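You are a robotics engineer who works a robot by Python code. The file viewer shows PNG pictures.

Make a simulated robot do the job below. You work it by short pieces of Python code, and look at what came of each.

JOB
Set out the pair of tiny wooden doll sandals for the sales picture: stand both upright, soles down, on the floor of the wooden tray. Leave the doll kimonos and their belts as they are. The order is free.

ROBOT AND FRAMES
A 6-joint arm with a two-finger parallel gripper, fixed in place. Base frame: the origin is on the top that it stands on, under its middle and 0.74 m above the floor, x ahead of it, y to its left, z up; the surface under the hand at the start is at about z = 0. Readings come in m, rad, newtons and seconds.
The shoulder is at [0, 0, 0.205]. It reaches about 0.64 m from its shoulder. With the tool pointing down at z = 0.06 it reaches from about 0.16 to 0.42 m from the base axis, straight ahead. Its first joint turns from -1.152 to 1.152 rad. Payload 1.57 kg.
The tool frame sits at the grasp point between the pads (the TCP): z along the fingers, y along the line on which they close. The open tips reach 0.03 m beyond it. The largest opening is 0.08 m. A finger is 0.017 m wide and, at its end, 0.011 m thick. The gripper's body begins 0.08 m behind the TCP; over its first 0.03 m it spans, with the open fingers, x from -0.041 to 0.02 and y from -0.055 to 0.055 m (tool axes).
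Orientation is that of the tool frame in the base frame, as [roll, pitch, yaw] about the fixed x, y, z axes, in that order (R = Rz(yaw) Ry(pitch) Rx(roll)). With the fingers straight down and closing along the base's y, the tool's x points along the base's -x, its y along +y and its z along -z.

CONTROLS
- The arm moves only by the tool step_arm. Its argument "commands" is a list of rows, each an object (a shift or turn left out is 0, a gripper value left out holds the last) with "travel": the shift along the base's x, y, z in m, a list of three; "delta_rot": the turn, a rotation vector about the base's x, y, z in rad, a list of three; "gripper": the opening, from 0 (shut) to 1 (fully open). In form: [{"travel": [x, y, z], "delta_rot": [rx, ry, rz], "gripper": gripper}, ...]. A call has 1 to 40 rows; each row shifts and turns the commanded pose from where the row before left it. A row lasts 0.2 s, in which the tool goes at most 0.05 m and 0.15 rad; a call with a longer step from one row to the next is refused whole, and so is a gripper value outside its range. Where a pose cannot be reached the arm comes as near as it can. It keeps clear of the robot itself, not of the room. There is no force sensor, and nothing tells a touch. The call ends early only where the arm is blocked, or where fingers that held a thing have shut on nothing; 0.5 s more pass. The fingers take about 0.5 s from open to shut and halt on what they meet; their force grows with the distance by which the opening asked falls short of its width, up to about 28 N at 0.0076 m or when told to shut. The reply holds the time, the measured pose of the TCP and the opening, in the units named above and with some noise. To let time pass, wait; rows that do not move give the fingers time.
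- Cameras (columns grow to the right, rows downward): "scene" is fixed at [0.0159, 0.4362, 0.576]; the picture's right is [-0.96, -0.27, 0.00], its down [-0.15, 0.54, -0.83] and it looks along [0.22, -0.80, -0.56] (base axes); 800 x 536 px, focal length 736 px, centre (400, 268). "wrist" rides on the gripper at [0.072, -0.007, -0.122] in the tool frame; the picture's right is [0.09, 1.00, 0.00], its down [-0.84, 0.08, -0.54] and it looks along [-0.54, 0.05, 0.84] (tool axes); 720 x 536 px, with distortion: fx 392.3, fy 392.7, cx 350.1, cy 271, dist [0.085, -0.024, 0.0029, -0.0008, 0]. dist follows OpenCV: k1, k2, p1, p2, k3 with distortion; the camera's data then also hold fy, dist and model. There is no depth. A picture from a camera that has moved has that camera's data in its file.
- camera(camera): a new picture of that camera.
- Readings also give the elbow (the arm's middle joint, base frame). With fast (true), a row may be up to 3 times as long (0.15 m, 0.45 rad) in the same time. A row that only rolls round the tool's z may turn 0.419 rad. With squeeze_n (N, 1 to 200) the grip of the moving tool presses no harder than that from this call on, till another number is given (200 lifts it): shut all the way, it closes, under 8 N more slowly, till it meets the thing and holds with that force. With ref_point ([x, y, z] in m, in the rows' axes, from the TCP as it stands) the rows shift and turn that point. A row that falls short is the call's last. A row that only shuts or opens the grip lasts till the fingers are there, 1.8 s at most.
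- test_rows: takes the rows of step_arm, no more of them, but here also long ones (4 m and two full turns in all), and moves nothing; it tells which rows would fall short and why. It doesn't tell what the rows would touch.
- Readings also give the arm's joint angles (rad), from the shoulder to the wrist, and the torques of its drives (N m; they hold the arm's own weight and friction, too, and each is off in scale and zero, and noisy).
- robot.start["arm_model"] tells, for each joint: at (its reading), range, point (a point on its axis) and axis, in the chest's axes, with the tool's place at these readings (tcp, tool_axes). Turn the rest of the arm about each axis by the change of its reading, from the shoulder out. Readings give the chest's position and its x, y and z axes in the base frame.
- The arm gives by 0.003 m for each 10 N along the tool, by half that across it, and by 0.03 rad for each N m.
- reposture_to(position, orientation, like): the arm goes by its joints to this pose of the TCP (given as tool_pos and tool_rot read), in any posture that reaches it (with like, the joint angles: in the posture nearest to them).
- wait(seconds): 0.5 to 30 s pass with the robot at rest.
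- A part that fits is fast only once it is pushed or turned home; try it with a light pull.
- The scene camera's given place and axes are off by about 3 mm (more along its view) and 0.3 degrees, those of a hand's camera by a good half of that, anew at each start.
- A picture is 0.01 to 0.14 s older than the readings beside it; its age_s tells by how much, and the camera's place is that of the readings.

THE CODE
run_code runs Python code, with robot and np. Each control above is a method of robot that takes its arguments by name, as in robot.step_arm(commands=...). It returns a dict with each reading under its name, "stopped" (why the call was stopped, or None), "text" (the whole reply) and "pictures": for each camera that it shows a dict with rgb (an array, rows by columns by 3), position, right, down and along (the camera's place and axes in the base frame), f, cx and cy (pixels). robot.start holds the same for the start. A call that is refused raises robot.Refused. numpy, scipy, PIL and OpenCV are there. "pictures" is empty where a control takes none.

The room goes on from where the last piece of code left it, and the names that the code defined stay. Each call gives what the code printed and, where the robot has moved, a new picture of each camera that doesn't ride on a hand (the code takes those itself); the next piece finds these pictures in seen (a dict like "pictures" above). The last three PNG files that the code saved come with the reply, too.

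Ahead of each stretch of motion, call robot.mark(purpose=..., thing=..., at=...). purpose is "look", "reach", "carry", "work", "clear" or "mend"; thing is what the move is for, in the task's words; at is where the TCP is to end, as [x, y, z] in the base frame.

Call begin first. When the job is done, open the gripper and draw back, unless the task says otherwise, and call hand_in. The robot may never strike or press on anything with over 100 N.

Request:
begin()

```text
The code runs in /workdir/runs/start0.
time_s: 0.0
tool_pos: [0.2095, -0.1572, 0.2443]
tool_rot: [-3.142, 0.0, 3.14]
width: 0.08
joint angles: [0.483, 0.195, 0.0, 1.314, 0.0, 1.632, -0.483]
joint torques: [0.11, -4.17, 0.08, -2.1, -0.43, 0.06, 0.02]
elbow: [0.0571, -0.029, 0.4208]
chest position: [0.0006, 0.001, 0.2058]
chest axes: [[1.0, -0.0002, 0.0], [0.0002, 1.0, 0.0], [0.0, 0.0, 1.0]]
at 0 s; pictures: scene
```

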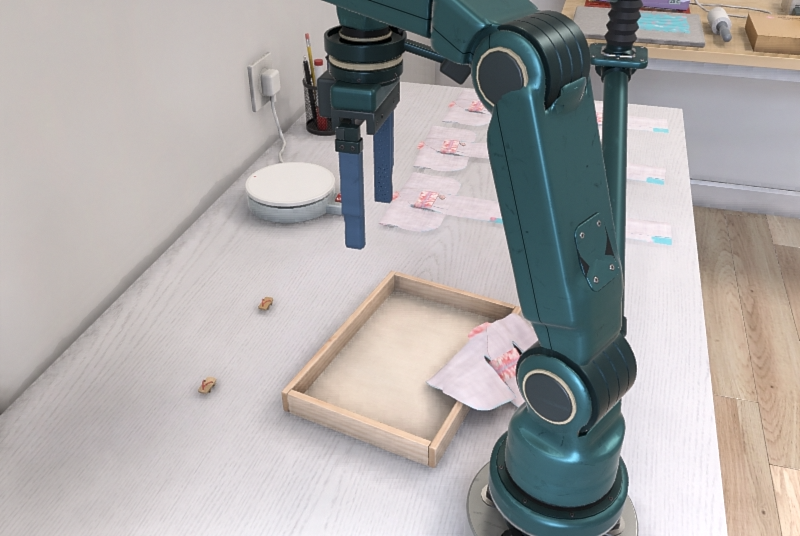

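```python
import numpy as np, cv2
from PIL import Image
print(robot.start.keys())
print(robot.start['text'])
print(robot.start['arm_model'])
s=robot.camera(camera='scene'); S=s['pictures']['scene']
print({k:v for k,v in S.items() if k!='rgb'})
w=robot.camera(camera='wrist'); W=w['pictures']['wrist']
print({k:v for k,v in W.items() if k!='rgb'})
Image.fromarray(W['rgb']).save('w0.png')
def crop(P,c,r,z,name):
    a=P['rgb'][max(0,c[1]-r):c[1]+r,max(0,c[0]-r):c[0]+r]
    a=cv2.resize(a,None,fx=z,fy=z,interpolation=cv2.INTER_CUBIC)
    if name: Image.fromarray(a).save(name)
    return a
Image.fromarray(np.hstack([crop(S,(265,304),25,12,None),crop(S,(207,386),25,12,None)])).save('c.png')
Image.fromarray(cv2.resize(S['rgb'],None,fx=2,fy=2,interpolation=cv2.INTER_CUBIC)).save('s0.png')
```

```text
dict_keys(['stopped', 'text', 'time_s', 'tool_pos', 'tool_rot', 'width', 'joint angles', 'joint torques', 'elbow', 'chest position', 'chest axes', 'pictures', 'arm_model'])
time_s: 0.0
tool_pos: [0.2095, -0.1572, 0.2443]
tool_rot: [-3.142, 0.0, 3.14]
width: 0.08
joint angles: [0.483, 0.195, 0.0, 1.314, 0.0, 1.632, -0.483]
joint torques: [0.11, -4.17, 0.08, -2.1, -0.43, 0.06, 0.02]
elbow: [0.0571, -0.029, 0.4208]
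chest position: [0.0006, 0.001, 0.2058]
chest axes: [[1.0, -0.0002, 0.0], [0.0002, 1.0, 0.0], [0.0, 0.0, 1.0]]
{'at': [0.48381, 0.1953, 0.0, 1.31388, -0.00017, 1.63171, -0.48346], 'range': [[-1.11701, 1.11701], [-1.46608, 2.05949], [0.0, 0.0], [0.03491, 2.56563], [-2.86234, 2.86234], [-2.00713, 2.00713], [-3.00197, 3.00197]], 'point': [[0.0, 0.0, -0.105], [0.0, 0.0, 0.0], [0.0117, -0.0061, 0.0668], [0.0594, -0.0312, 0.2179], [0.1127, -0.0592, 0.2452], [0.21, -0.156, 0.2533], [0.21, -0.156, 0.1943]], 'axis': [[0.0, 0.0, -1.0], [0.4651, 0.8853, 0.0], [0.0, 0.0, 0.0], [0.4651, 0.8853, 0.0], [0.8836, -0.4642, 0.0615], [0.4651, 0.8853, -0.0002], [0.0004, -0.0004, -1.0]], 'slides': [False, False, False, False, False, False, False], 'tcp': [0.2101, -0.1561, 0.0393], 'tool_axes': [[-1.0, 0.0003, -0.0004], [0.0003, 1.0, -0.0004], [0.0004, -0.0004, -1.0]]}
{'position': array([0.0159, 0.4362, 0.576 ]), 'right': array([-0.9638, -0.2667,  0.    ]), 'down': array([-0.1493,  0.5395, -0.8287]), 'along': array([ 0.221 , -0.7986, -0.5598]), 'f': 736.3, 'cx': 400.0, 'cy': 268.0, 'age_s': 0.074}
{'position': array([ 0.1378, -0.1626,  0.3652]), 'right': array([-0.0927,  0.9957, -0.0013]), 'down': array([0.8363, 0.0785, 0.5426]), 'along': array([ 0.5404,  0.0493, -0.84  ]), 'f': 392.3, 'cx': 350.1, 'cy': 271.0, 'fy': 392.7, 'dist': array([ 0.085 , -0.024 ,  0.0029, -0.0008,  0.    ]), 'model': 'radial', 'age_s': 0.028}
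at 0 s; pictures: w0.png, c.png, s0.png
```

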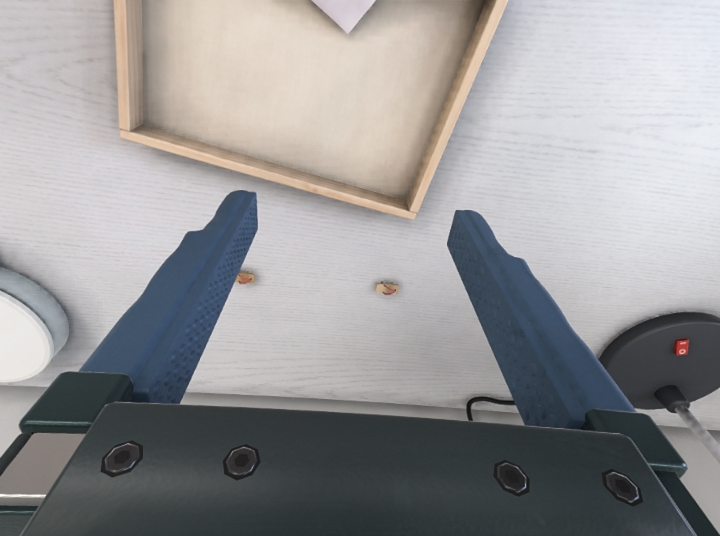

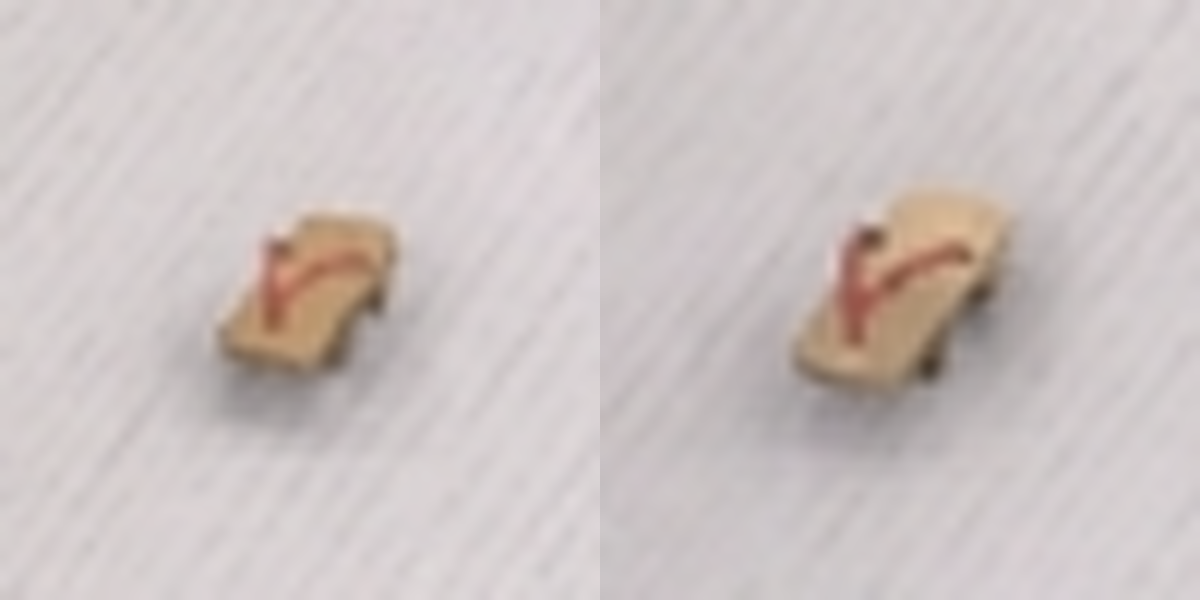

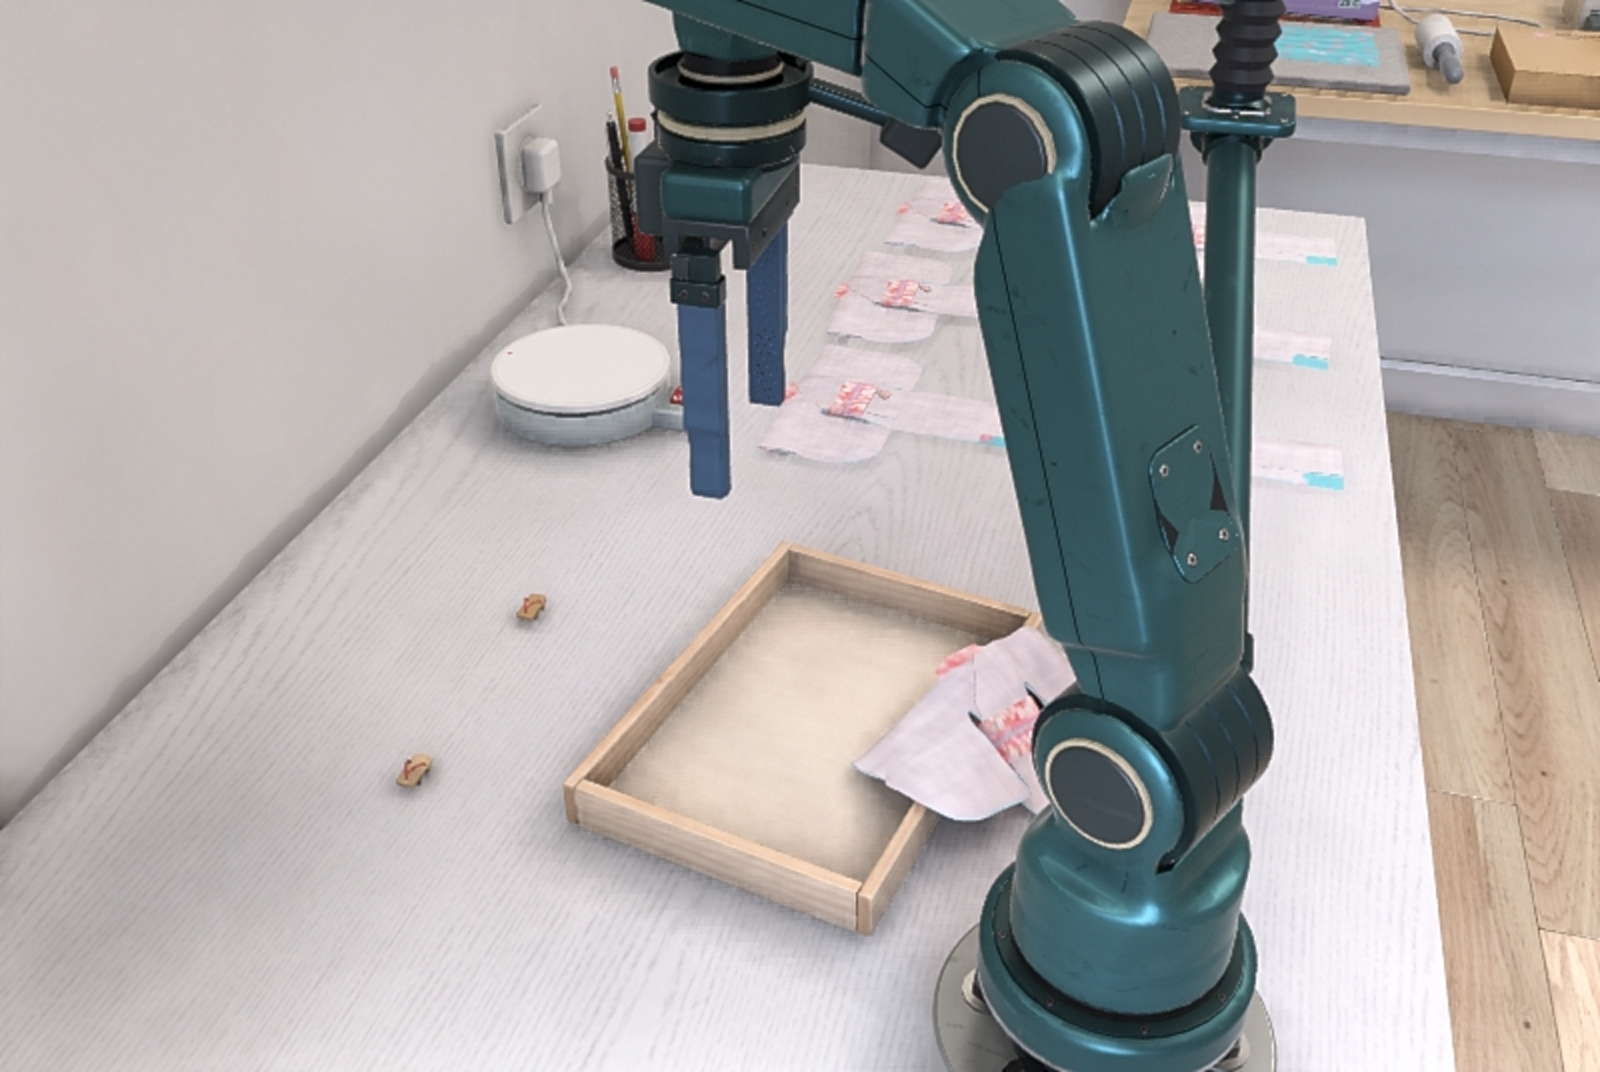

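```python
def ray(P,u,v):
    if 'dist' in P:
        K=np.array([[P['f'],0,P['cx']],[0,P['fy'],P['cy']],[0,0,1]])
        x,y=cv2.undistortPoints(np.array([[[u,v]]],float),K,np.array(P['dist'],float))[0,0]
    else:
        x,y=(u-P['cx'])/P['f'],(v-P['cy'])/P['f']
    d=P['right']*x+P['down']*y+P['along']
    return np.array(P['position']),d/np.linalg.norm(d)
def onz(P,u,v,z=0):
    o,d=ray(P,u,v); return o+d*(z-o[2])/d[2]
def proj(P,X):
    X=np.atleast_2d(X)-P['position']
    c=np.stack([X@P['right'],X@P['down'],X@P['along']],1)
    if 'dist' in P:
        K=np.array([[P['f'],0,P['cx']],[0,P['fy'],P['cy']],[0,0,1]])
        return cv2.projectPoints(c,np.zeros(3),np.zeros(3),K,np.array(P['dist'],float))[0][:,0]
    return np.stack([P['cx']+P['f']*c[:,0]/c[:,2],P['cy']+P['f']*c[:,1]/c[:,2]],1)
def tri(*obs):
    A=np.zeros((3,3));b=np.zeros(3);rs=[]
    for P,u,v in obs:
        o,d=ray(P,u,v);M=np.eye(3)-np.outer(d,d);A+=M;b+=M@o;rs.append((o,M))
    X=np.linalg.solve(A,b)
    return X,[float(np.linalg.norm(M@(X-o))) for o,M in rs]
np.set_printoptions(precision=4,suppress=True)
print('A',tri((S,265.5,303),(W,245,278)),onz(S,265.5,303,0.006))
print('B',tri((S,207,385),(W,387.5,288.5)),onz(S,207,385,0.006))
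print('tray corner near',tri((S,282.5,391.5),(W,415,219)))
print('tray corner far',tri((S,393,272),(W,120,137)))
for p in [(282.5,391.5),(393,272),(433,448),(519,307)]:
    print(p,onz(S,*p,0.025))
for p in [(284,410),(434,467)]:
    print(p,onz(S,*p,0.0))
print('kimono tip',tri((S,427.5,383),(W,348,34)))
Image.fromarray(np.hstack([crop(W,(245,278),25,12,None),crop(W,(387,288),25,12,None)])).save('c.png')
crop(S,(410,370),140,4,'tray.png')
```

```text
A (array([ 0.3891, -0.2557,  0.004 ]), [0.0007744340993846596, 0.0007744340993846104]) [ 0.3869 -0.2528  0.006 ]
B (array([ 0.3896, -0.0971,  0.0029]), [0.000645278961262213, 0.0006452789612622371]) [ 0.3868 -0.0938  0.006 ]
tray corner near (array([ 0.2913, -0.0872,  0.0266]), [0.00037811693246878953, 0.0003781169324688823])
tray corner far (array([ 0.2436, -0.3468,  0.0191]), [0.0012474922818593497, 0.0012474922818593497])
(282.5, 391.5) [ 0.2917 -0.0886  0.025 ]
(393, 272) [ 0.2398 -0.3382  0.025 ]
(433, 448) [ 0.118  -0.0543  0.025 ]
(519, 307) [ 0.0682 -0.306   0.025 ]
(284, 410) [ 0.2913 -0.0861  0.    ]
(434, 467) [ 0.116  -0.0526  0.    ]
kimono tip (array([ 0.1511, -0.1635,  0.0052]), [0.001276356331533871, 0.0012763563315339045])
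at 0 s; pictures: c.png, tray.png
```

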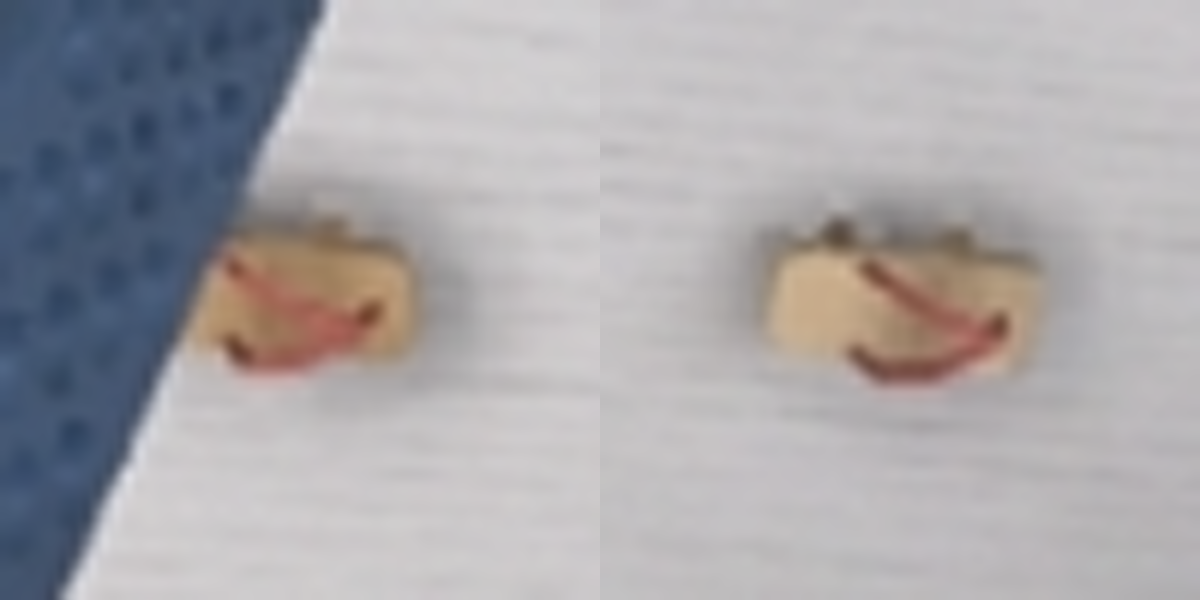

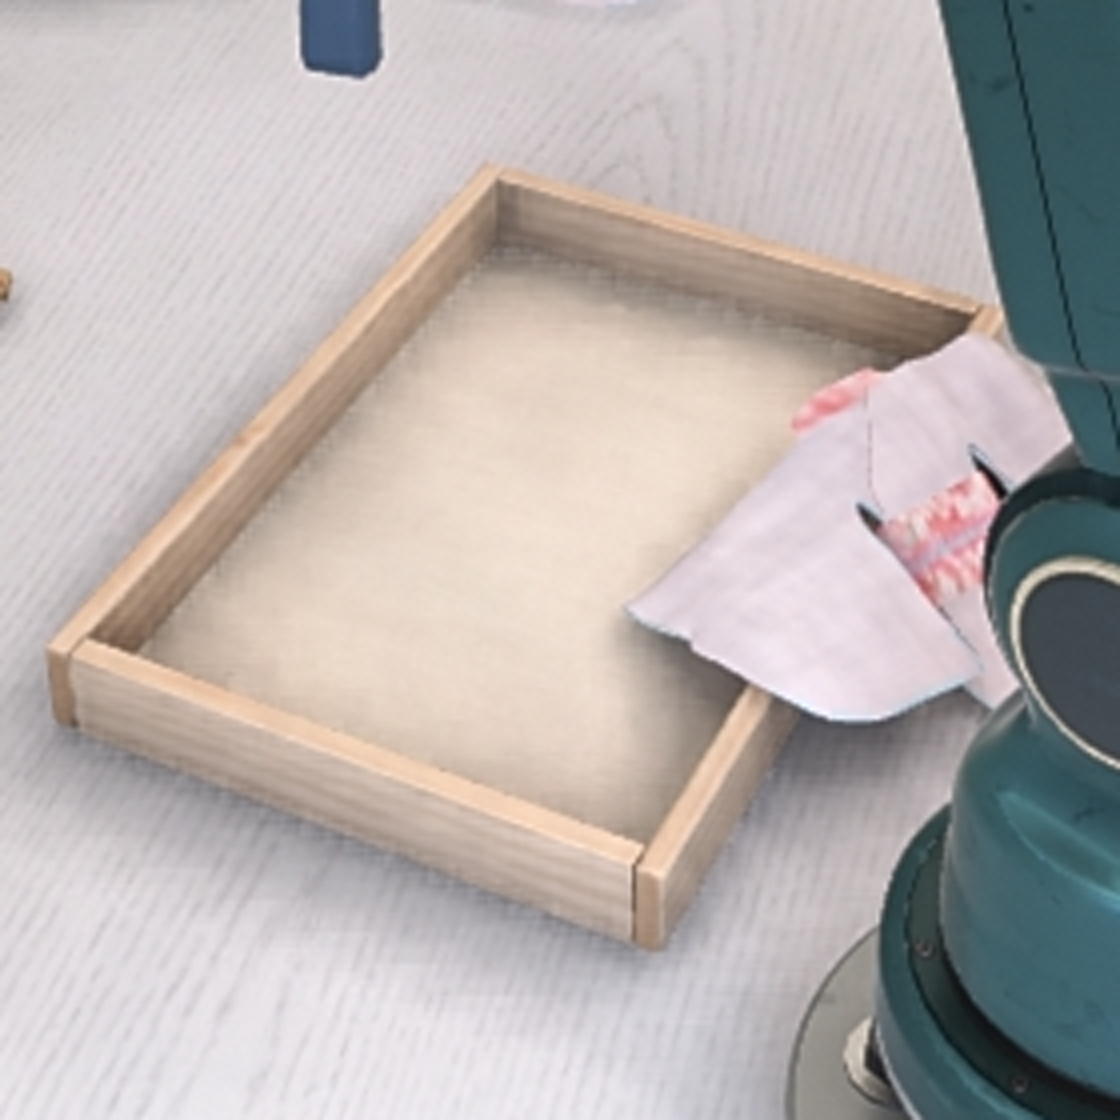

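```python
from scipy.spatial.transform import Rotation as Rot
def RT(r): return Rot.from_euler('xyz',r['tool_rot']).as_matrix(), np.array(r['tool_pos'])
R,t=RT(w)
print(w['text'])
def overlay(P,pts,c,r,z,col=(0,255,0)):
    c=(int(c[0]),int(c[1]))
    x0,y0=max(0,c[0]-r),max(0,c[1]-r)
    a=crop(P,c,r,z,None).copy()
    for u,v in proj(P,pts):
        cv2.circle(a,(int(round((u-x0+0.5)*z)),int(round((v-y0+0.5)*z))),3,col,-1)
    return a
tips=np.array([[sx*0.0085,sy*y,z] for sx in(-1,1) for sy in(-1,1) for y in (0.04,0.051) for z in (0.03,0.0)])
X=tips@R.T+t
Image.fromarray(np.hstack([overlay(W,X,(235,225),50,7),overlay(W,X,(475,245),50,7)])).save('f1.png')
Image.fromarray(overlay(S,X,(368,205),55,9)).save('f2.png')
print('wall',onz(S,0,413),onz(S,250,165))
print('lamp',onz(W,680,360,0.02))
R0=Rot.from_matrix(np.diag([-1.,1,-1]))
def ori(yaw,tilt): # tilt>0: fingers point toward +x
    return Rot.from_rotvec([0,0,yaw])*Rot.from_rotvec([0,-tilt,0])*R0
for name,p in (('B',[0.3896,-0.097,0.002]),('A',[0.389,-0.256,0.003])):
  for tl in (0,5,10,13,15,17,20):
    Rg=ori(0,np.radians(tl)); tcp=np.array(p)-Rg.apply([0,0,0.03])
    rv=(Rg*Rot.from_matrix(R).inv()).as_rotvec()
    pre=tcp+[0,0,0.04]
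    r=robot.test_rows(commands=[{'travel':list(pre-t),'delta_rot':list(rv)},{'travel':list(tcp-pre)}])
    print(name,tl,r['text'][:400].replace('\n',' | '))
```

```text
Traceback (most recent call last):
  File "code3", line 4, in <module>
    R,t=RT(w)
        ~~^^^
  File "code3", line 3, in RT
    def RT(r): return Rot.from_euler('xyz',r['tool_rot']).as_matrix(), np.array(r['tool_pos'])
                                           ~^^^^^^^^^^^^
KeyError: 'tool_rot'
at 0 s; pictures: none, as the robot has not moved
```

```python
print(w.keys(), w['text'])
R,t=RT(robot.start)
def overlay(P,pts,c,r,z,col=(0,255,0)):
    c=(int(c[0]),int(c[1]))
    x0,y0=max(0,c[0]-r),max(0,c[1]-r)
    a=crop(P,c,r,z,None).copy()
    for u,v in proj(P,pts):
        cv2.circle(a,(int(round((u-x0+0.5)*z)),int(round((v-y0+0.5)*z))),3,col,-1)
    return a
tips=np.array([[sx*0.0085,sy*y,z] for sx in(-1,1) for sy in(-1,1) for y in (0.04,0.051) for z in (0.03,0.0)])
X=tips@R.T+t
Image.fromarray(np.hstack([overlay(W,X,(235,225),50,7),overlay(W,X,(475,245),50,7)])).save('f1.png')
Image.fromarray(overlay(S,X,(368,205),55,9)).save('f2.png')
print('wall',onz(S,0,413),onz(S,250,165))
print('lamp',onz(W,680,360,0.02))
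R0=Rot.from_matrix(np.diag([-1.,1,-1]))
def ori(yaw,tilt): # tilt>0: fingers point toward +x
    return Rot.from_rotvec([0,0,yaw])*Rot.from_rotvec([0,-tilt,0])*R0
for name,p in (('B',[0.3896,-0.097,0.002]),('A',[0.389,-0.256,0.003])):
  for tl in (0,5,10,13,15,17,20):
    Rg=ori(0,np.radians(tl)); tcp=np.array(p)-Rg.apply([0,0,0.03])
    rv=(Rg*Rot.from_matrix(R).inv()).as_rotvec()
    pre=tcp+[0,0,0.04]
    r=robot.test_rows(commands=[{'travel':list(pre-t),'delta_rot':list(rv)},{'travel':list(tcp-pre)}])
    print(name,tl,r['text'][:400].replace('\n',' | '))
```

```text
dict_keys(['stopped', 'text', 'taken', 'pictures']) taken
wall [0.5857 0.     0.    ] [ 0.5846 -0.6275  0.    ]
lamp [0.4452 0.25   0.02  ]
B 0 every row is in reach
B 5 every row is in reach
B 10 every row is in reach
B 13 every row is in reach
B 15 every row is in reach
B 17 every row is in reach
B 20 every row is in reach
A 0 would fall short: row 1, 2 (row 1: the arm is stretched; short by 0.079 m and 0.0 rad; no clear posture reaches the last pose from here; it does with the tool turned by [0.0, -0.524, 0.0] rad about the base axes)
A 5 would fall short: row 1, 2 (row 1: the arm is stretched; short by 0.053 m and 0.017 rad; no clear posture reaches the last pose from here; it does with the tool turned by [-0.192, -0.192, -0.017] rad about the base axes)
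A 10 would fall short: row 1, 2 (row 1: the arm is stretched; short by 0.021 m and 0.017 rad; no clear posture reaches the last pose from here; it does with the tool turned by [0.0, -0.262, 0.0] rad about the base axes)
A 13 every row is in reach
A 15 every row is in reach
A 17 every row is in reach
A 20 every row is in reach
at 0 s; pictures: scene, f1.png, f2.png
```

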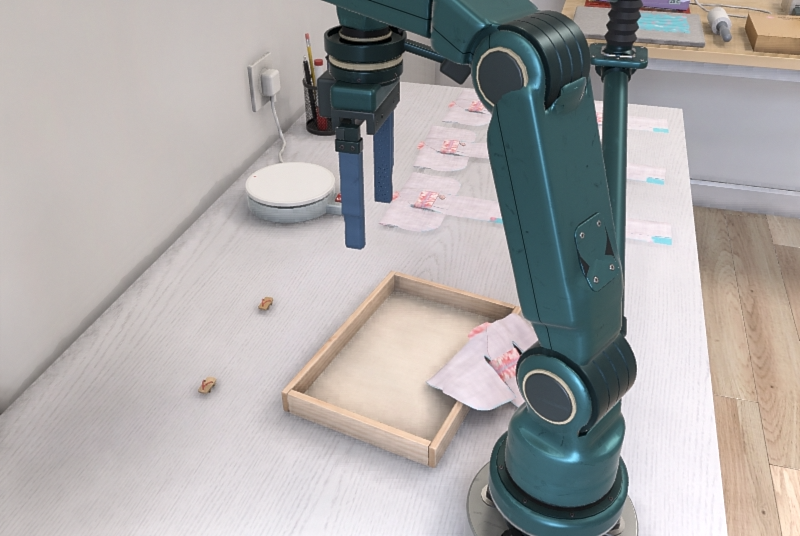

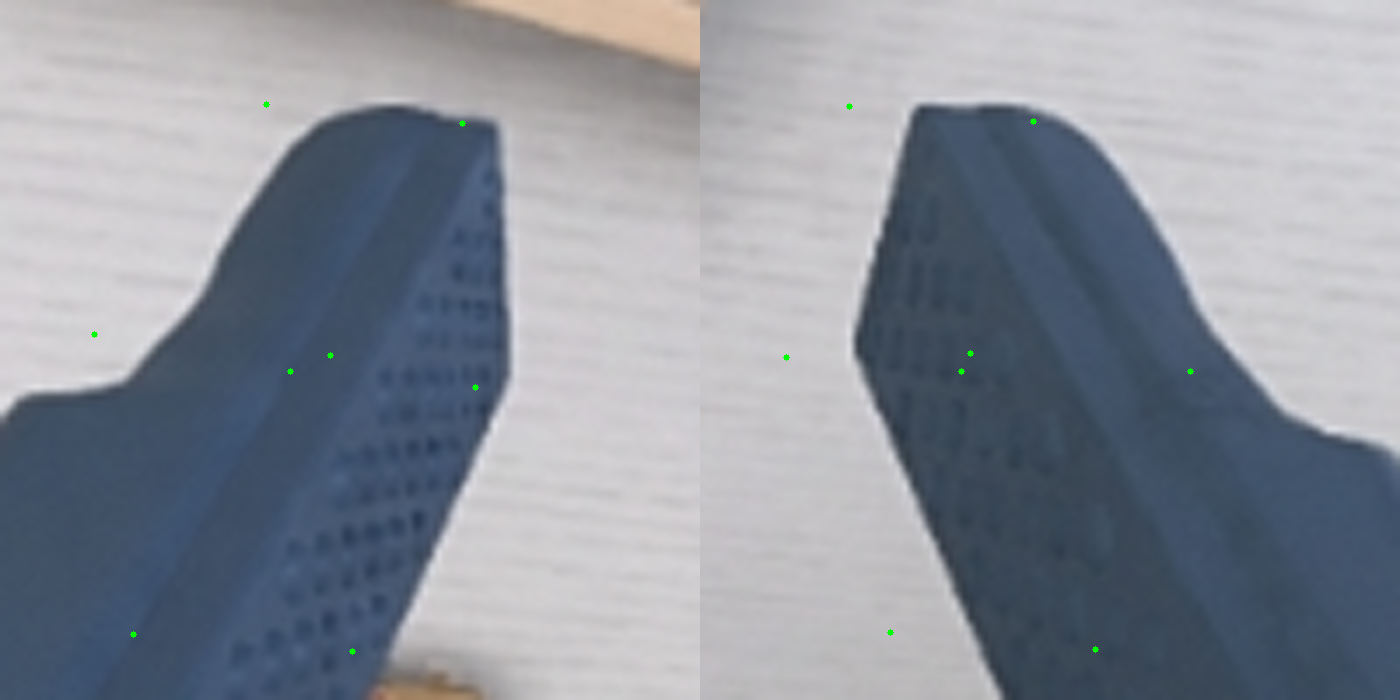

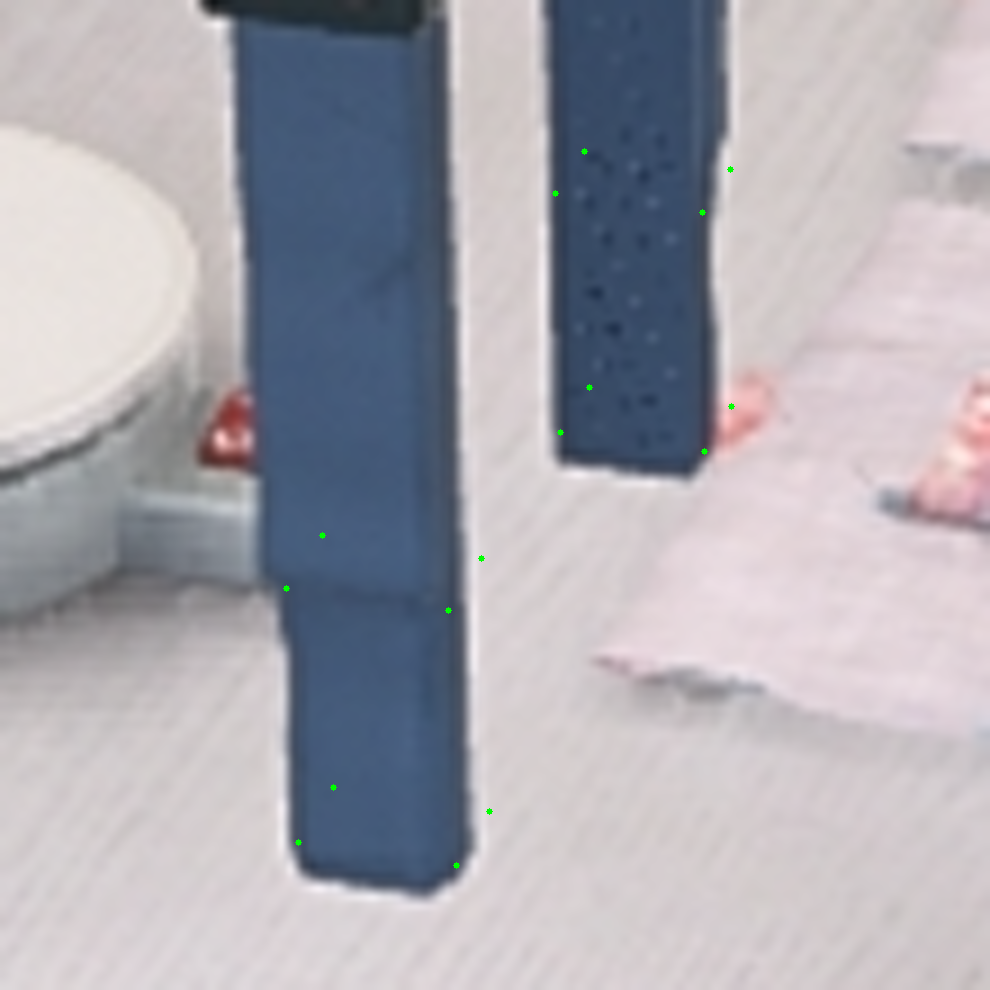

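```python
a=onz(W,362+(785-600)/12-0.5,263+245/12-0.5,0.005); b=onz(W,362+(1035-600)/12-0.5,263+266/12-0.5,0.005)
print('B edge',b-a,np.degrees(np.arctan2(-(b-a)[0],(b-a)[1])))
cmd={'p':t.copy(),'R':Rot.from_matrix(R),'g':1.0}
log=[('start',robot.start,W,S)]
def rows_for(pts,Rg=None,g=None,n=8,rot_span=(0,1),g_span=(0,1)):
    # eased Bezier path from the commanded pose through the control points
    P=np.array([cmd['p']]+[np.array(p,float) for p in pts])
    Rg=cmd['R'] if Rg is None else Rg; g=cmd['g'] if g is None else g
    us=np.linspace(0,1,400)
    def bez(u):
        Q=P.copy()
        while len(Q)>1: Q=Q[:-1]*(1-u)+Q[1:]*u
        return Q[0]
    C=np.array([bez(u) for u in us]); L=np.r_[0,np.cumsum(np.linalg.norm(np.diff(C,axis=0),axis=1))]
    rv=(Rg*cmd['R'].inv()).as_rotvec()
    rows=[];pp=P[0];fr=0;path=[]
    for i in range(1,n+1):
        x=i/n; s=x*x*(3-2*x)
        p=np.array([np.interp(s*L[-1],L,C[:,k]) for k in range(3)]) if L[-1]>1e-9 else P[-1]
        f=np.clip((s-rot_span[0])/(rot_span[1]-rot_span[0]),0,1)
        fg=np.clip((x-g_span[0])/(g_span[1]-g_span[0]),0,1)
        row={'travel':[float(v) for v in p-pp],'delta_rot':[float(v) for v in rv*(f-fr)]}
        if g!=cmd['g']: row['gripper']=float(cmd['g']+(g-cmd['g'])*fg)
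        rows.append(row);pp=p;fr=f;path.append(p)
    return rows,dict(p=P[-1].copy(),R=Rg,g=g),np.array(path)
def go(pts,Rg=None,g=None,n=8,rot_span=(0,1),g_span=(0,1),**kw):
    rows,new,path=rows_for(pts,Rg,g,n,rot_span,g_span)
    tr=robot.test_rows(commands=rows)['text']
    assert 'every row is in reach' in tr, tr
    r=robot.step_arm(commands=rows,**kw); cmd.update(new)
    print(r['stopped'],r['text']); print('cmd',cmd['p'],cmd['R'].as_euler('xyz'))
    return r
def snap(name,r):
    Wp=robot.camera(camera='wrist')['pictures']['wrist']; Sp=robot.camera(camera='scene')['pictures']['scene']
    log.append((name,r,Wp,Sp)); return Wp,Sp
RB=ori(0,np.radians(5))
preB=np.array([0.389,-0.098,0.045])-RB.apply([0,0,0.03])
robot.mark(purpose='reach',thing='nearer wooden doll sandal',at=[0.387,-0.098,0.032])
r=go([preB+[-0.03,-0.01,0.07],preB],RB,0.55,n=9,g_span=(0,0.7))
W1,S1=snap('preB',r)
Image.fromarray(W1['rgb']).save('w1.png')
c=proj(W1,[0.3896,-0.097,0.004])[0]; print(c)
crop(W1,(int(c[0]),int(c[1])),40,12,'c.png')
```

```text
B edge [0.0001 0.0234 0.    ] -0.36184246117878127
None time_s: 2.4
tool_pos: [0.3875, -0.0975, 0.0748]
tool_rot: [3.139, 0.088, 3.14]
width: 0.0428
joint angles: [0.152, 0.878, 0.0, 1.038, 0.016, 1.14, -0.157]
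joint torques: [-0.07, -7.35, 0.02, -1.95, -0.36, -0.12, 0.01]
elbow: [0.1869, -0.0302, 0.3345]
joints allow a turn about the tool's z of: [3.142, -2.793]
chest position: [0.0006, 0.001, 0.2058]
chest axes: [[1.0, 0.0, 0.0], [0.0, 1.0, 0.0], [0.0, 0.0, 1.0]]
cmd [ 0.3864 -0.098   0.0749] [3.1416 0.0873 3.1416]
[349.0332 178.7077]
at 2 s; pictures: scene, w1.png, c.png
```

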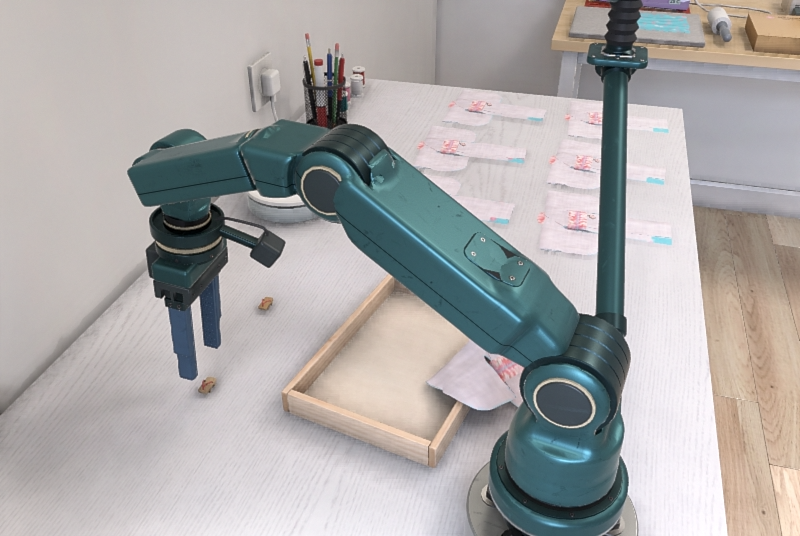

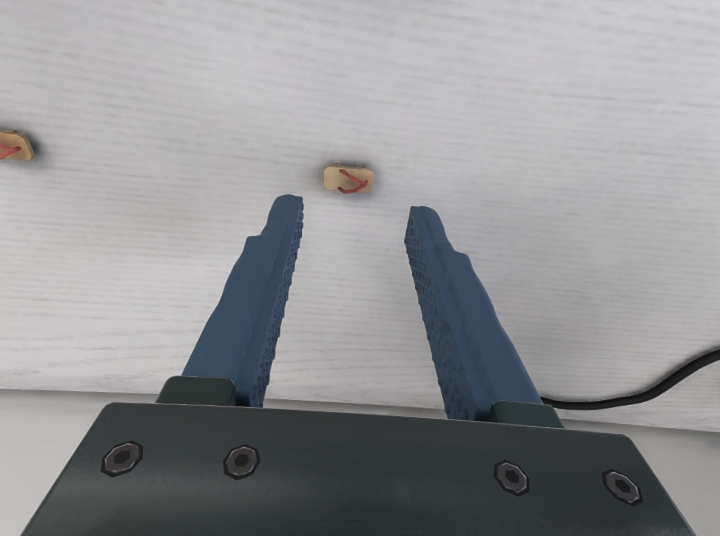

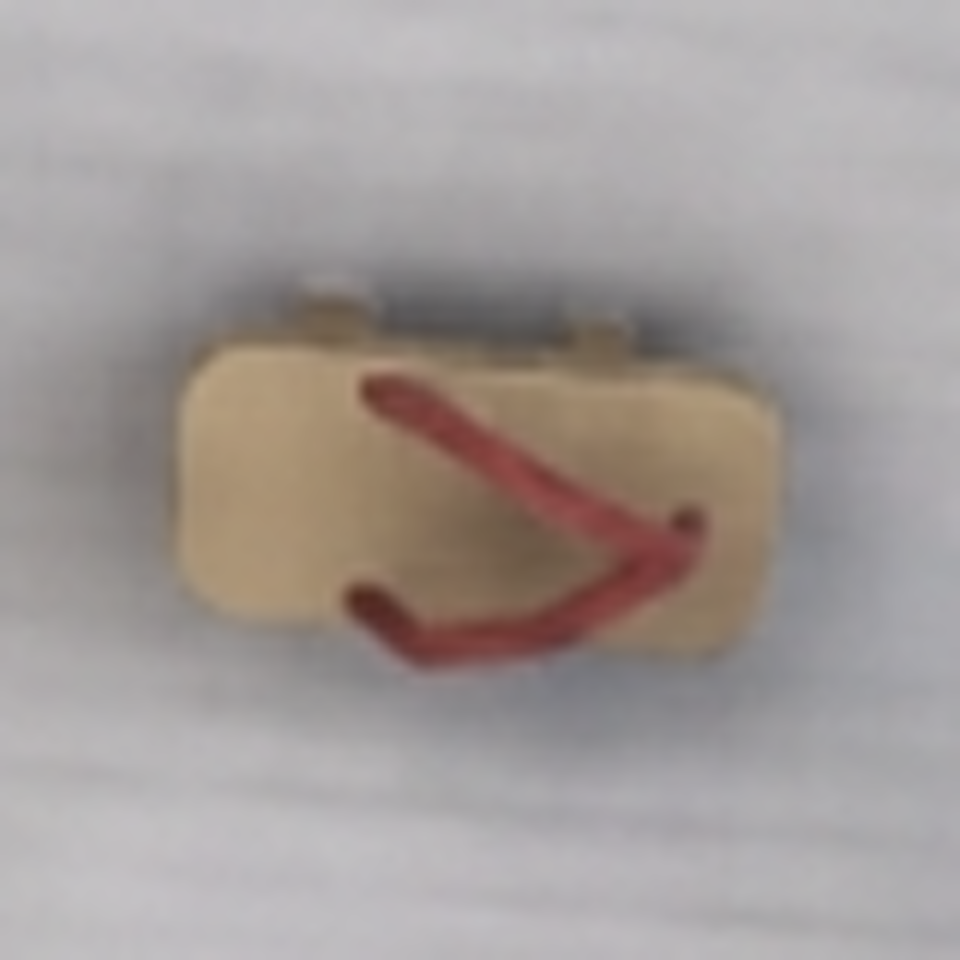

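```python
def avg(cam,n=6):
    Ps=[robot.camera(camera=cam)['pictures'][cam] for _ in range(n)]
    P=dict(Ps[0]); P['rgb']=np.mean([p['rgb'].astype(float) for p in Ps],0).round().astype(np.uint8)
    for k in('position','right','down','along'): P[k]=np.mean([p[k] for p in Ps],0)
    P['sd']=np.std([p['position'] for p in Ps],0)
    return P
W1=avg('wrist');S1=avg('scene');r1=r
print(W1['position'],W1['sd'],W1['right'],W1['down'],W1['along'])
def grid(P,c,r,z,step=5,pts=None,ry=None):
    ry=ry or r
    c=(int(c[0]),int(c[1])); x0,y0=max(0,c[0]-r),max(0,c[1]-ry)
    a=cv2.resize(P['rgb'][y0:y0+2*ry,x0:x0+2*r],None,fx=z,fy=z,interpolation=cv2.INTER_CUBIC).copy()
    for u in range(x0,x0+2*r):
        if u%step==0:
            x=int((u-x0+0.5)*z); cv2.line(a,(x,0),(x,8),(0,0,0),1); cv2.putText(a,str(u),(x-12,20),0,0.4,(0,0,0))
    for v in range(y0,y0+2*ry):
        if v%step==0:
            y=int((v-y0+0.5)*z); cv2.line(a,(0,y),(8,y),(0,0,0),1); cv2.putText(a,str(v),(10,y+4),0,0.4,(0,0,0))
    if pts is not None:
        for u,v in pts: cv2.circle(a,(int(round((u-x0+0.5)*z)),int(round((v-y0+0.5)*z))),2,(0,255,0),-1)
    print('origin',x0,y0,'zoom',z)
    return a
Image.fromarray(np.hstack([grid(W1,(298,220),20,14,ry=32),grid(W1,(412,228),20,14,ry=32)])).save('f1.png')
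Image.fromarray(grid(S1,(200,365),36,14)).save('f2.png')
Image.fromarray(np.hstack([grid(S1,(265,303),20,16),grid(W1,(20,145),20,16)])).save('c.png')
```

```text
[ 0.3054 -0.1034  0.1885] [0. 0. 0.] [-0.0918  0.9957 -0.0045] [0.7868 0.0754 0.6127] [ 0.6104  0.0526 -0.7904]
origin 278 188 zoom 14
origin 392 196 zoom 14
origin 164 329 zoom 14
origin 245 283 zoom 16
origin 0 125 zoom 16
at 2 s; pictures: f1.png, f2.png, c.png
```

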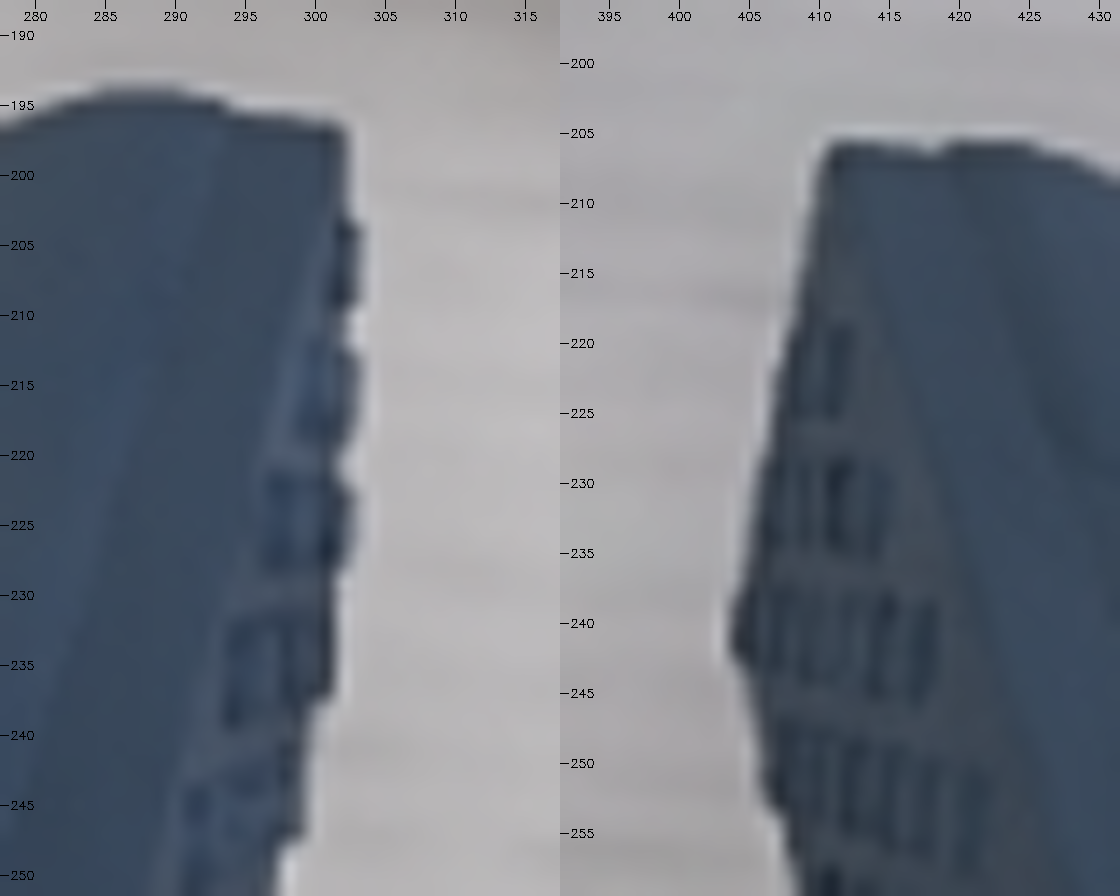

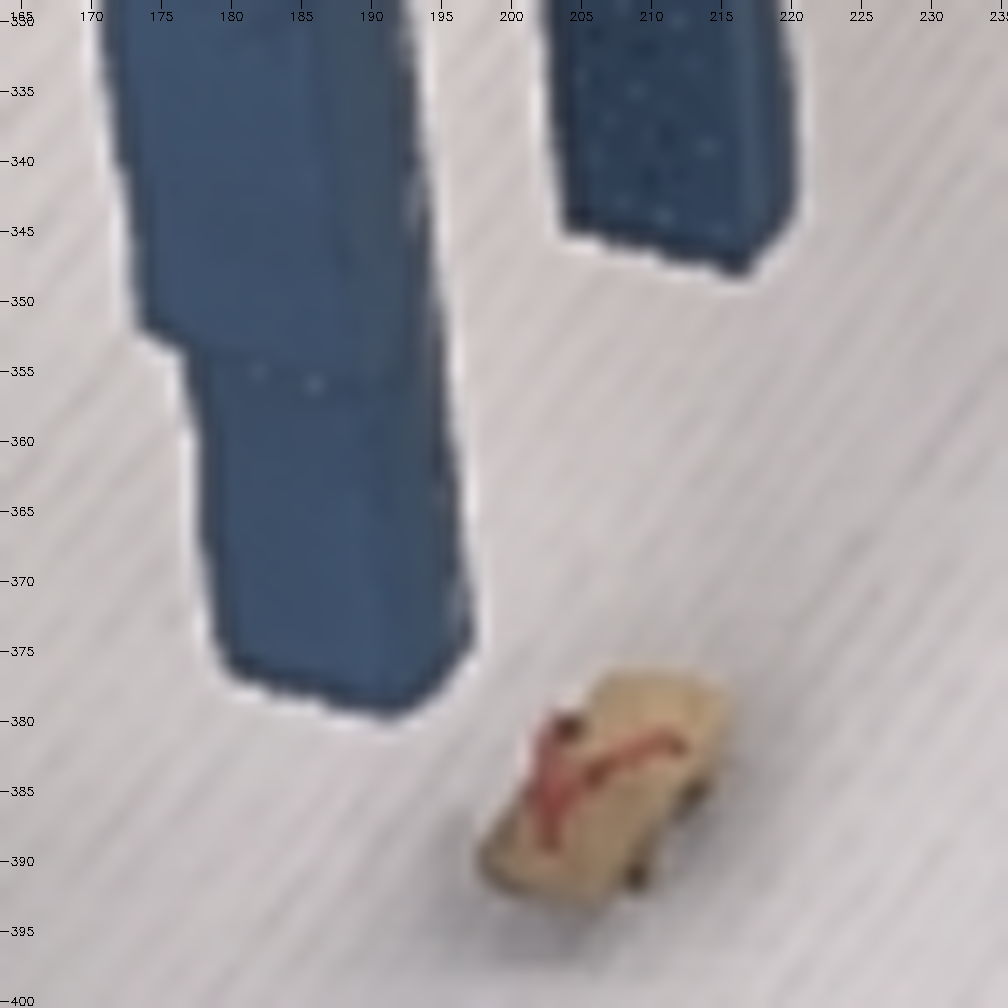

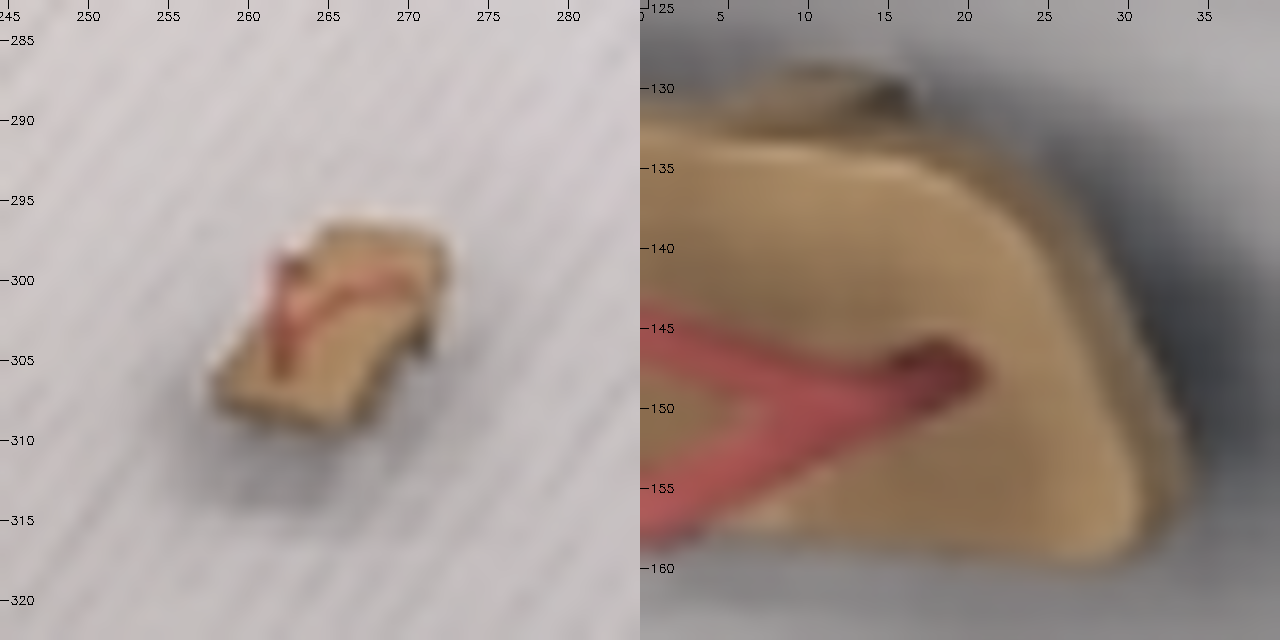

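```python
from scipy.optimize import least_squares
def corr(P,d):
    # d: 3 shifts, 3 turns in camera axes
    M=np.stack([P['right'],P['down'],P['along']],1)
    U,_,Vt=np.linalg.svd(M); M=U@Vt
    Q=dict(P); Q['position']=P['position']+M@d[:3]
    M2=M@Rot.from_rotvec(d[3:6]).as_matrix()
    Q['right'],Q['down'],Q['along']=M2.T
    return Q
def cam_in_tool(P,r):
    R,t=RT(r); M=np.stack([P['right'],P['down'],P['along']],1)
    return R.T@(P['position']-t),R.T@M
print(cam_in_tool(W,robot.start)); print(cam_in_tool(W1,r1))
views={'W0':(W,robot.start),'W1':(W1,r1),'S0':(S,robot.start),'S1':(S1,r1)}
fobs=[('W0',1,-1,255.5,191.9),('W0',-1,-1,257.4,228.1),('W0',1,1,455.5,209.5),('W0',-1,1,446.4,244.5),
('W1',1,-1,302.2,196.5),('W1',-1,-1,301.3,231.8),('W1',1,1,410.5,205.8),('W1',-1,1,404.3,240.8),
('S0',-1,-1,374.5,200.9),('S0',1,-1,389.7,202.6),('S1',-1,-1,203.7,345.2),('S1',1,-1,216.8,348.4)]
pobs={'Btoe':[('W1',365.8,181.0),('W0',394.6,289.4),('S1',202.7,389.0)],
'Bn':[('W1',340,170),('W0',383.8,284.8),('S1',211.8,381.8)],
'Bf':[('W1',338.7,187.5),('W0',382.8,291.8),('S1',204.2,380.5)],
'Atoe':[('W1',18.8,147.7),('W0',250.6,278.5),('S1',262.2,305.7)],
'An':[('W0',238.7,274.4),('S1',270,300.2)],
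'Af':[('W0',239.1,281.4),('S1',263,299.2)],
'Bt1':[('W1',336.4,162.1),('S1',213,386),('W0',381.4,280.8)],
'Bt2':[('W1',358.5,164.2),('S1',209,392),('W0',391.5,281.6)]}
zprior={}
def BA(verbose=True):
    names=list(pobs)
    X0=np.array([tri(*[(views[v][0],a,b) for v,a,b in pobs[n]])[0] for n in names])
    def res(x):
        dw,ds,fg=x[:6],x[6:12],x[12:15]; X=x[15:].reshape(-1,3)
        C={k:corr(P,dw if k[0]=='W' else ds) for k,(P,_) in views.items()}
        e=[]
        for v,sx,sy,a,b in fobs:
            rr=views[v][1]; R,t=RT(rr)
            p=t+R@[sx*(0.008+fg[0]),sy*(rr['width']/2+fg[1]),0.03+fg[2]]
            e+=list((proj(C[v],p)[0]-[a,b])/0.7)
        for n,p in zip(names,X):
            for v,a,b in pobs[n]: e+=list((proj(C[v],p)[0]-[a,b])/0.5)
        ne=len(e)
        for n,p in zip(names,X):
            if n in zprior: e.append((p[2]-zprior[n][0])/zprior[n][1])
        e+=list(dw/np.r_[[0.002]*3,[0.0035]*3])+list(ds/np.r_[0.003,0.003,0.005,[0.0055]*3])+list(fg/[0.001,0.001,0.001])
        return np.array(e)
    o=least_squares(res,np.r_[np.zeros(15),X0.ravel()],x_scale=0.001)
    sd=np.sqrt(np.diag(np.linalg.inv(o.jac.T@o.jac)))
    x=o.x
    if verbose:
        print('cost',o.cost,'n',len(o.fun),'max',np.abs(o.fun).max()); print('dw',x[:6],sd[:6]);print('ds',x[6:12],sd[6:12]);print('fg',x[12:15],sd[12:15])
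        for n,p,s_ in zip(names,x[15:].reshape(-1,3),sd[15:].reshape(-1,3)): print(n,p,s_)
    return x[:6],x[6:12],x[12:15],dict(zip(names,x[15:].reshape(-1,3))),o
dw,ds,fg,PT,o=BA(); print(np.round(o.fun,1))
```

```text
(array([ 0.0717, -0.0055, -0.1209]), array([[ 0.0943, -0.8362, -0.5403],
       [ 0.9956,  0.0801,  0.0498],
       [ 0.0017, -0.5426,  0.84  ]]))
(array([ 0.0718, -0.0057, -0.1205]), array([[ 0.0934, -0.8375, -0.5385],
       [ 0.9956,  0.0781,  0.0514],
       [-0.0011, -0.541 ,  0.8411]]))
cost 12.24227310441381 n 83 max 1.6467664471495755
dw [-0.0033  0.0004  0.     -0.0012  0.0009 -0.0004] [0.0003 0.0006 0.0011 0.0013 0.0012 0.0021]
ds [ 0.0012 -0.0018 -0.0015  0.0022 -0.0003 -0.0016] [0.0021 0.0022 0.0024 0.0028 0.0026 0.002 ]
fg [0.0002 0.001  0.0002] [0.0001 0.0002 0.0009]
Btoe [ 0.3904 -0.0917  0.0052] [0.0006 0.0003 0.0014]
Bn [ 0.3859 -0.105   0.0052] [0.0006 0.0003 0.0014]
Bf [ 0.3953 -0.1049  0.005 ] [0.0006 0.0003 0.0014]
Atoe [ 0.3909 -0.2524  0.005 ] [0.0007 0.0008 0.0014]
An [ 0.385  -0.2644  0.0071] [0.001  0.0009 0.0017]
Af [ 0.3949 -0.2648  0.0064] [0.0011 0.0009 0.0017]
Bt1 [ 0.3858 -0.107  -0.0033] [0.0006 0.0003 0.0014]
Bt2 [ 0.3852 -0.0958 -0.002 ] [0.0006 0.0003 0.0014]
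[ 0.7 -1.3  0.1 -1.1 -0.  -0.7 -0.1 -1.5 -0.3  0.7 -0.4  1.3  0.3  1.1
 -0.4  0.7  0.1 -0.3  0.2  0.2 -1.1 -1.1 -0.8 -0.6 -0.3 -0.1  0.6 -0.2
 -0.4 -0.1 -0.1 -0.2  0.   0.5 -0.1  0.2  0.1 -0.  -0.2  0.1  0.  -0.
 -0.3 -0.   0.2  0.1 -0.5  0.7  0.  -0.2 -0.2 -0.2 -0.   0.   0.   0.
  0.   0.8  1.4  0.4  0.2 -0.4  0.1  0.4  0.7  0.2 -0.  -0.1 -1.6  0.2
  0.  -0.4  0.3 -0.1  0.4 -0.6 -0.3  0.4 -0.1 -0.3  0.2  1.   0.2]
at 2 s; pictures: none, as the robot has not moved
```

```python
W1c=corr(W1,dw)
def cp(x,y): return onz(W1c,309+x/12-0.5,138+y/12-0.5,0.0052)
cB=cp(477,502); print('centre',cB,'len',cp(778,525)-cp(176,478),'wid',cp(468,638)-cp(487,366))
off=np.array(r1['tool_pos'])-cmd['p']
tgt=np.array([cB[0],cB[1],0.009])-RB.apply([0,0,0.03])-off*0.7
r2=go([tgt],n=5)
W2=avg('wrist');S2=avg('scene')
print(cam_in_tool(W2,r2)[0])
Image.fromarray(grid(W2,(355,222),70,9,step=10,ry=40)).save('f1.png')
Image.fromarray(grid(S2,(207,382),36,14)).save('f2.png')
```

```text
centre [ 0.3904 -0.1005  0.0052] len [-0.0003  0.0252  0.    ] wid [0.0121 0.0003 0.    ]
None time_s: 3.7
tool_pos: [0.3879, -0.1017, 0.0397]
tool_rot: [3.139, 0.088, 3.141]
width: 0.0428
joint angles: [0.164, 0.948, 0.0, 1.086, 0.019, 1.023, -0.173]
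joint torques: [0.36, -6.47, 0.13, -2.32, -0.39, -0.13, -0.02]
elbow: [0.191, -0.0325, 0.3169]
joints allow a turn about the tool's z of: [3.142, -2.793]
chest position: [0.0006, 0.001, 0.2058]
chest axes: [[1.0, 0.0, 0.0], [0.0, 1.0, 0.0], [0.0, 0.0, 1.0]]
cmd [ 0.387  -0.1008  0.0389] [3.1416 0.0873 3.1416]
[ 0.0716 -0.0067 -0.1215]
origin 285 182 zoom 9
origin 171 346 zoom 14
at 4 s; pictures: scene, f1.png, f2.png
```

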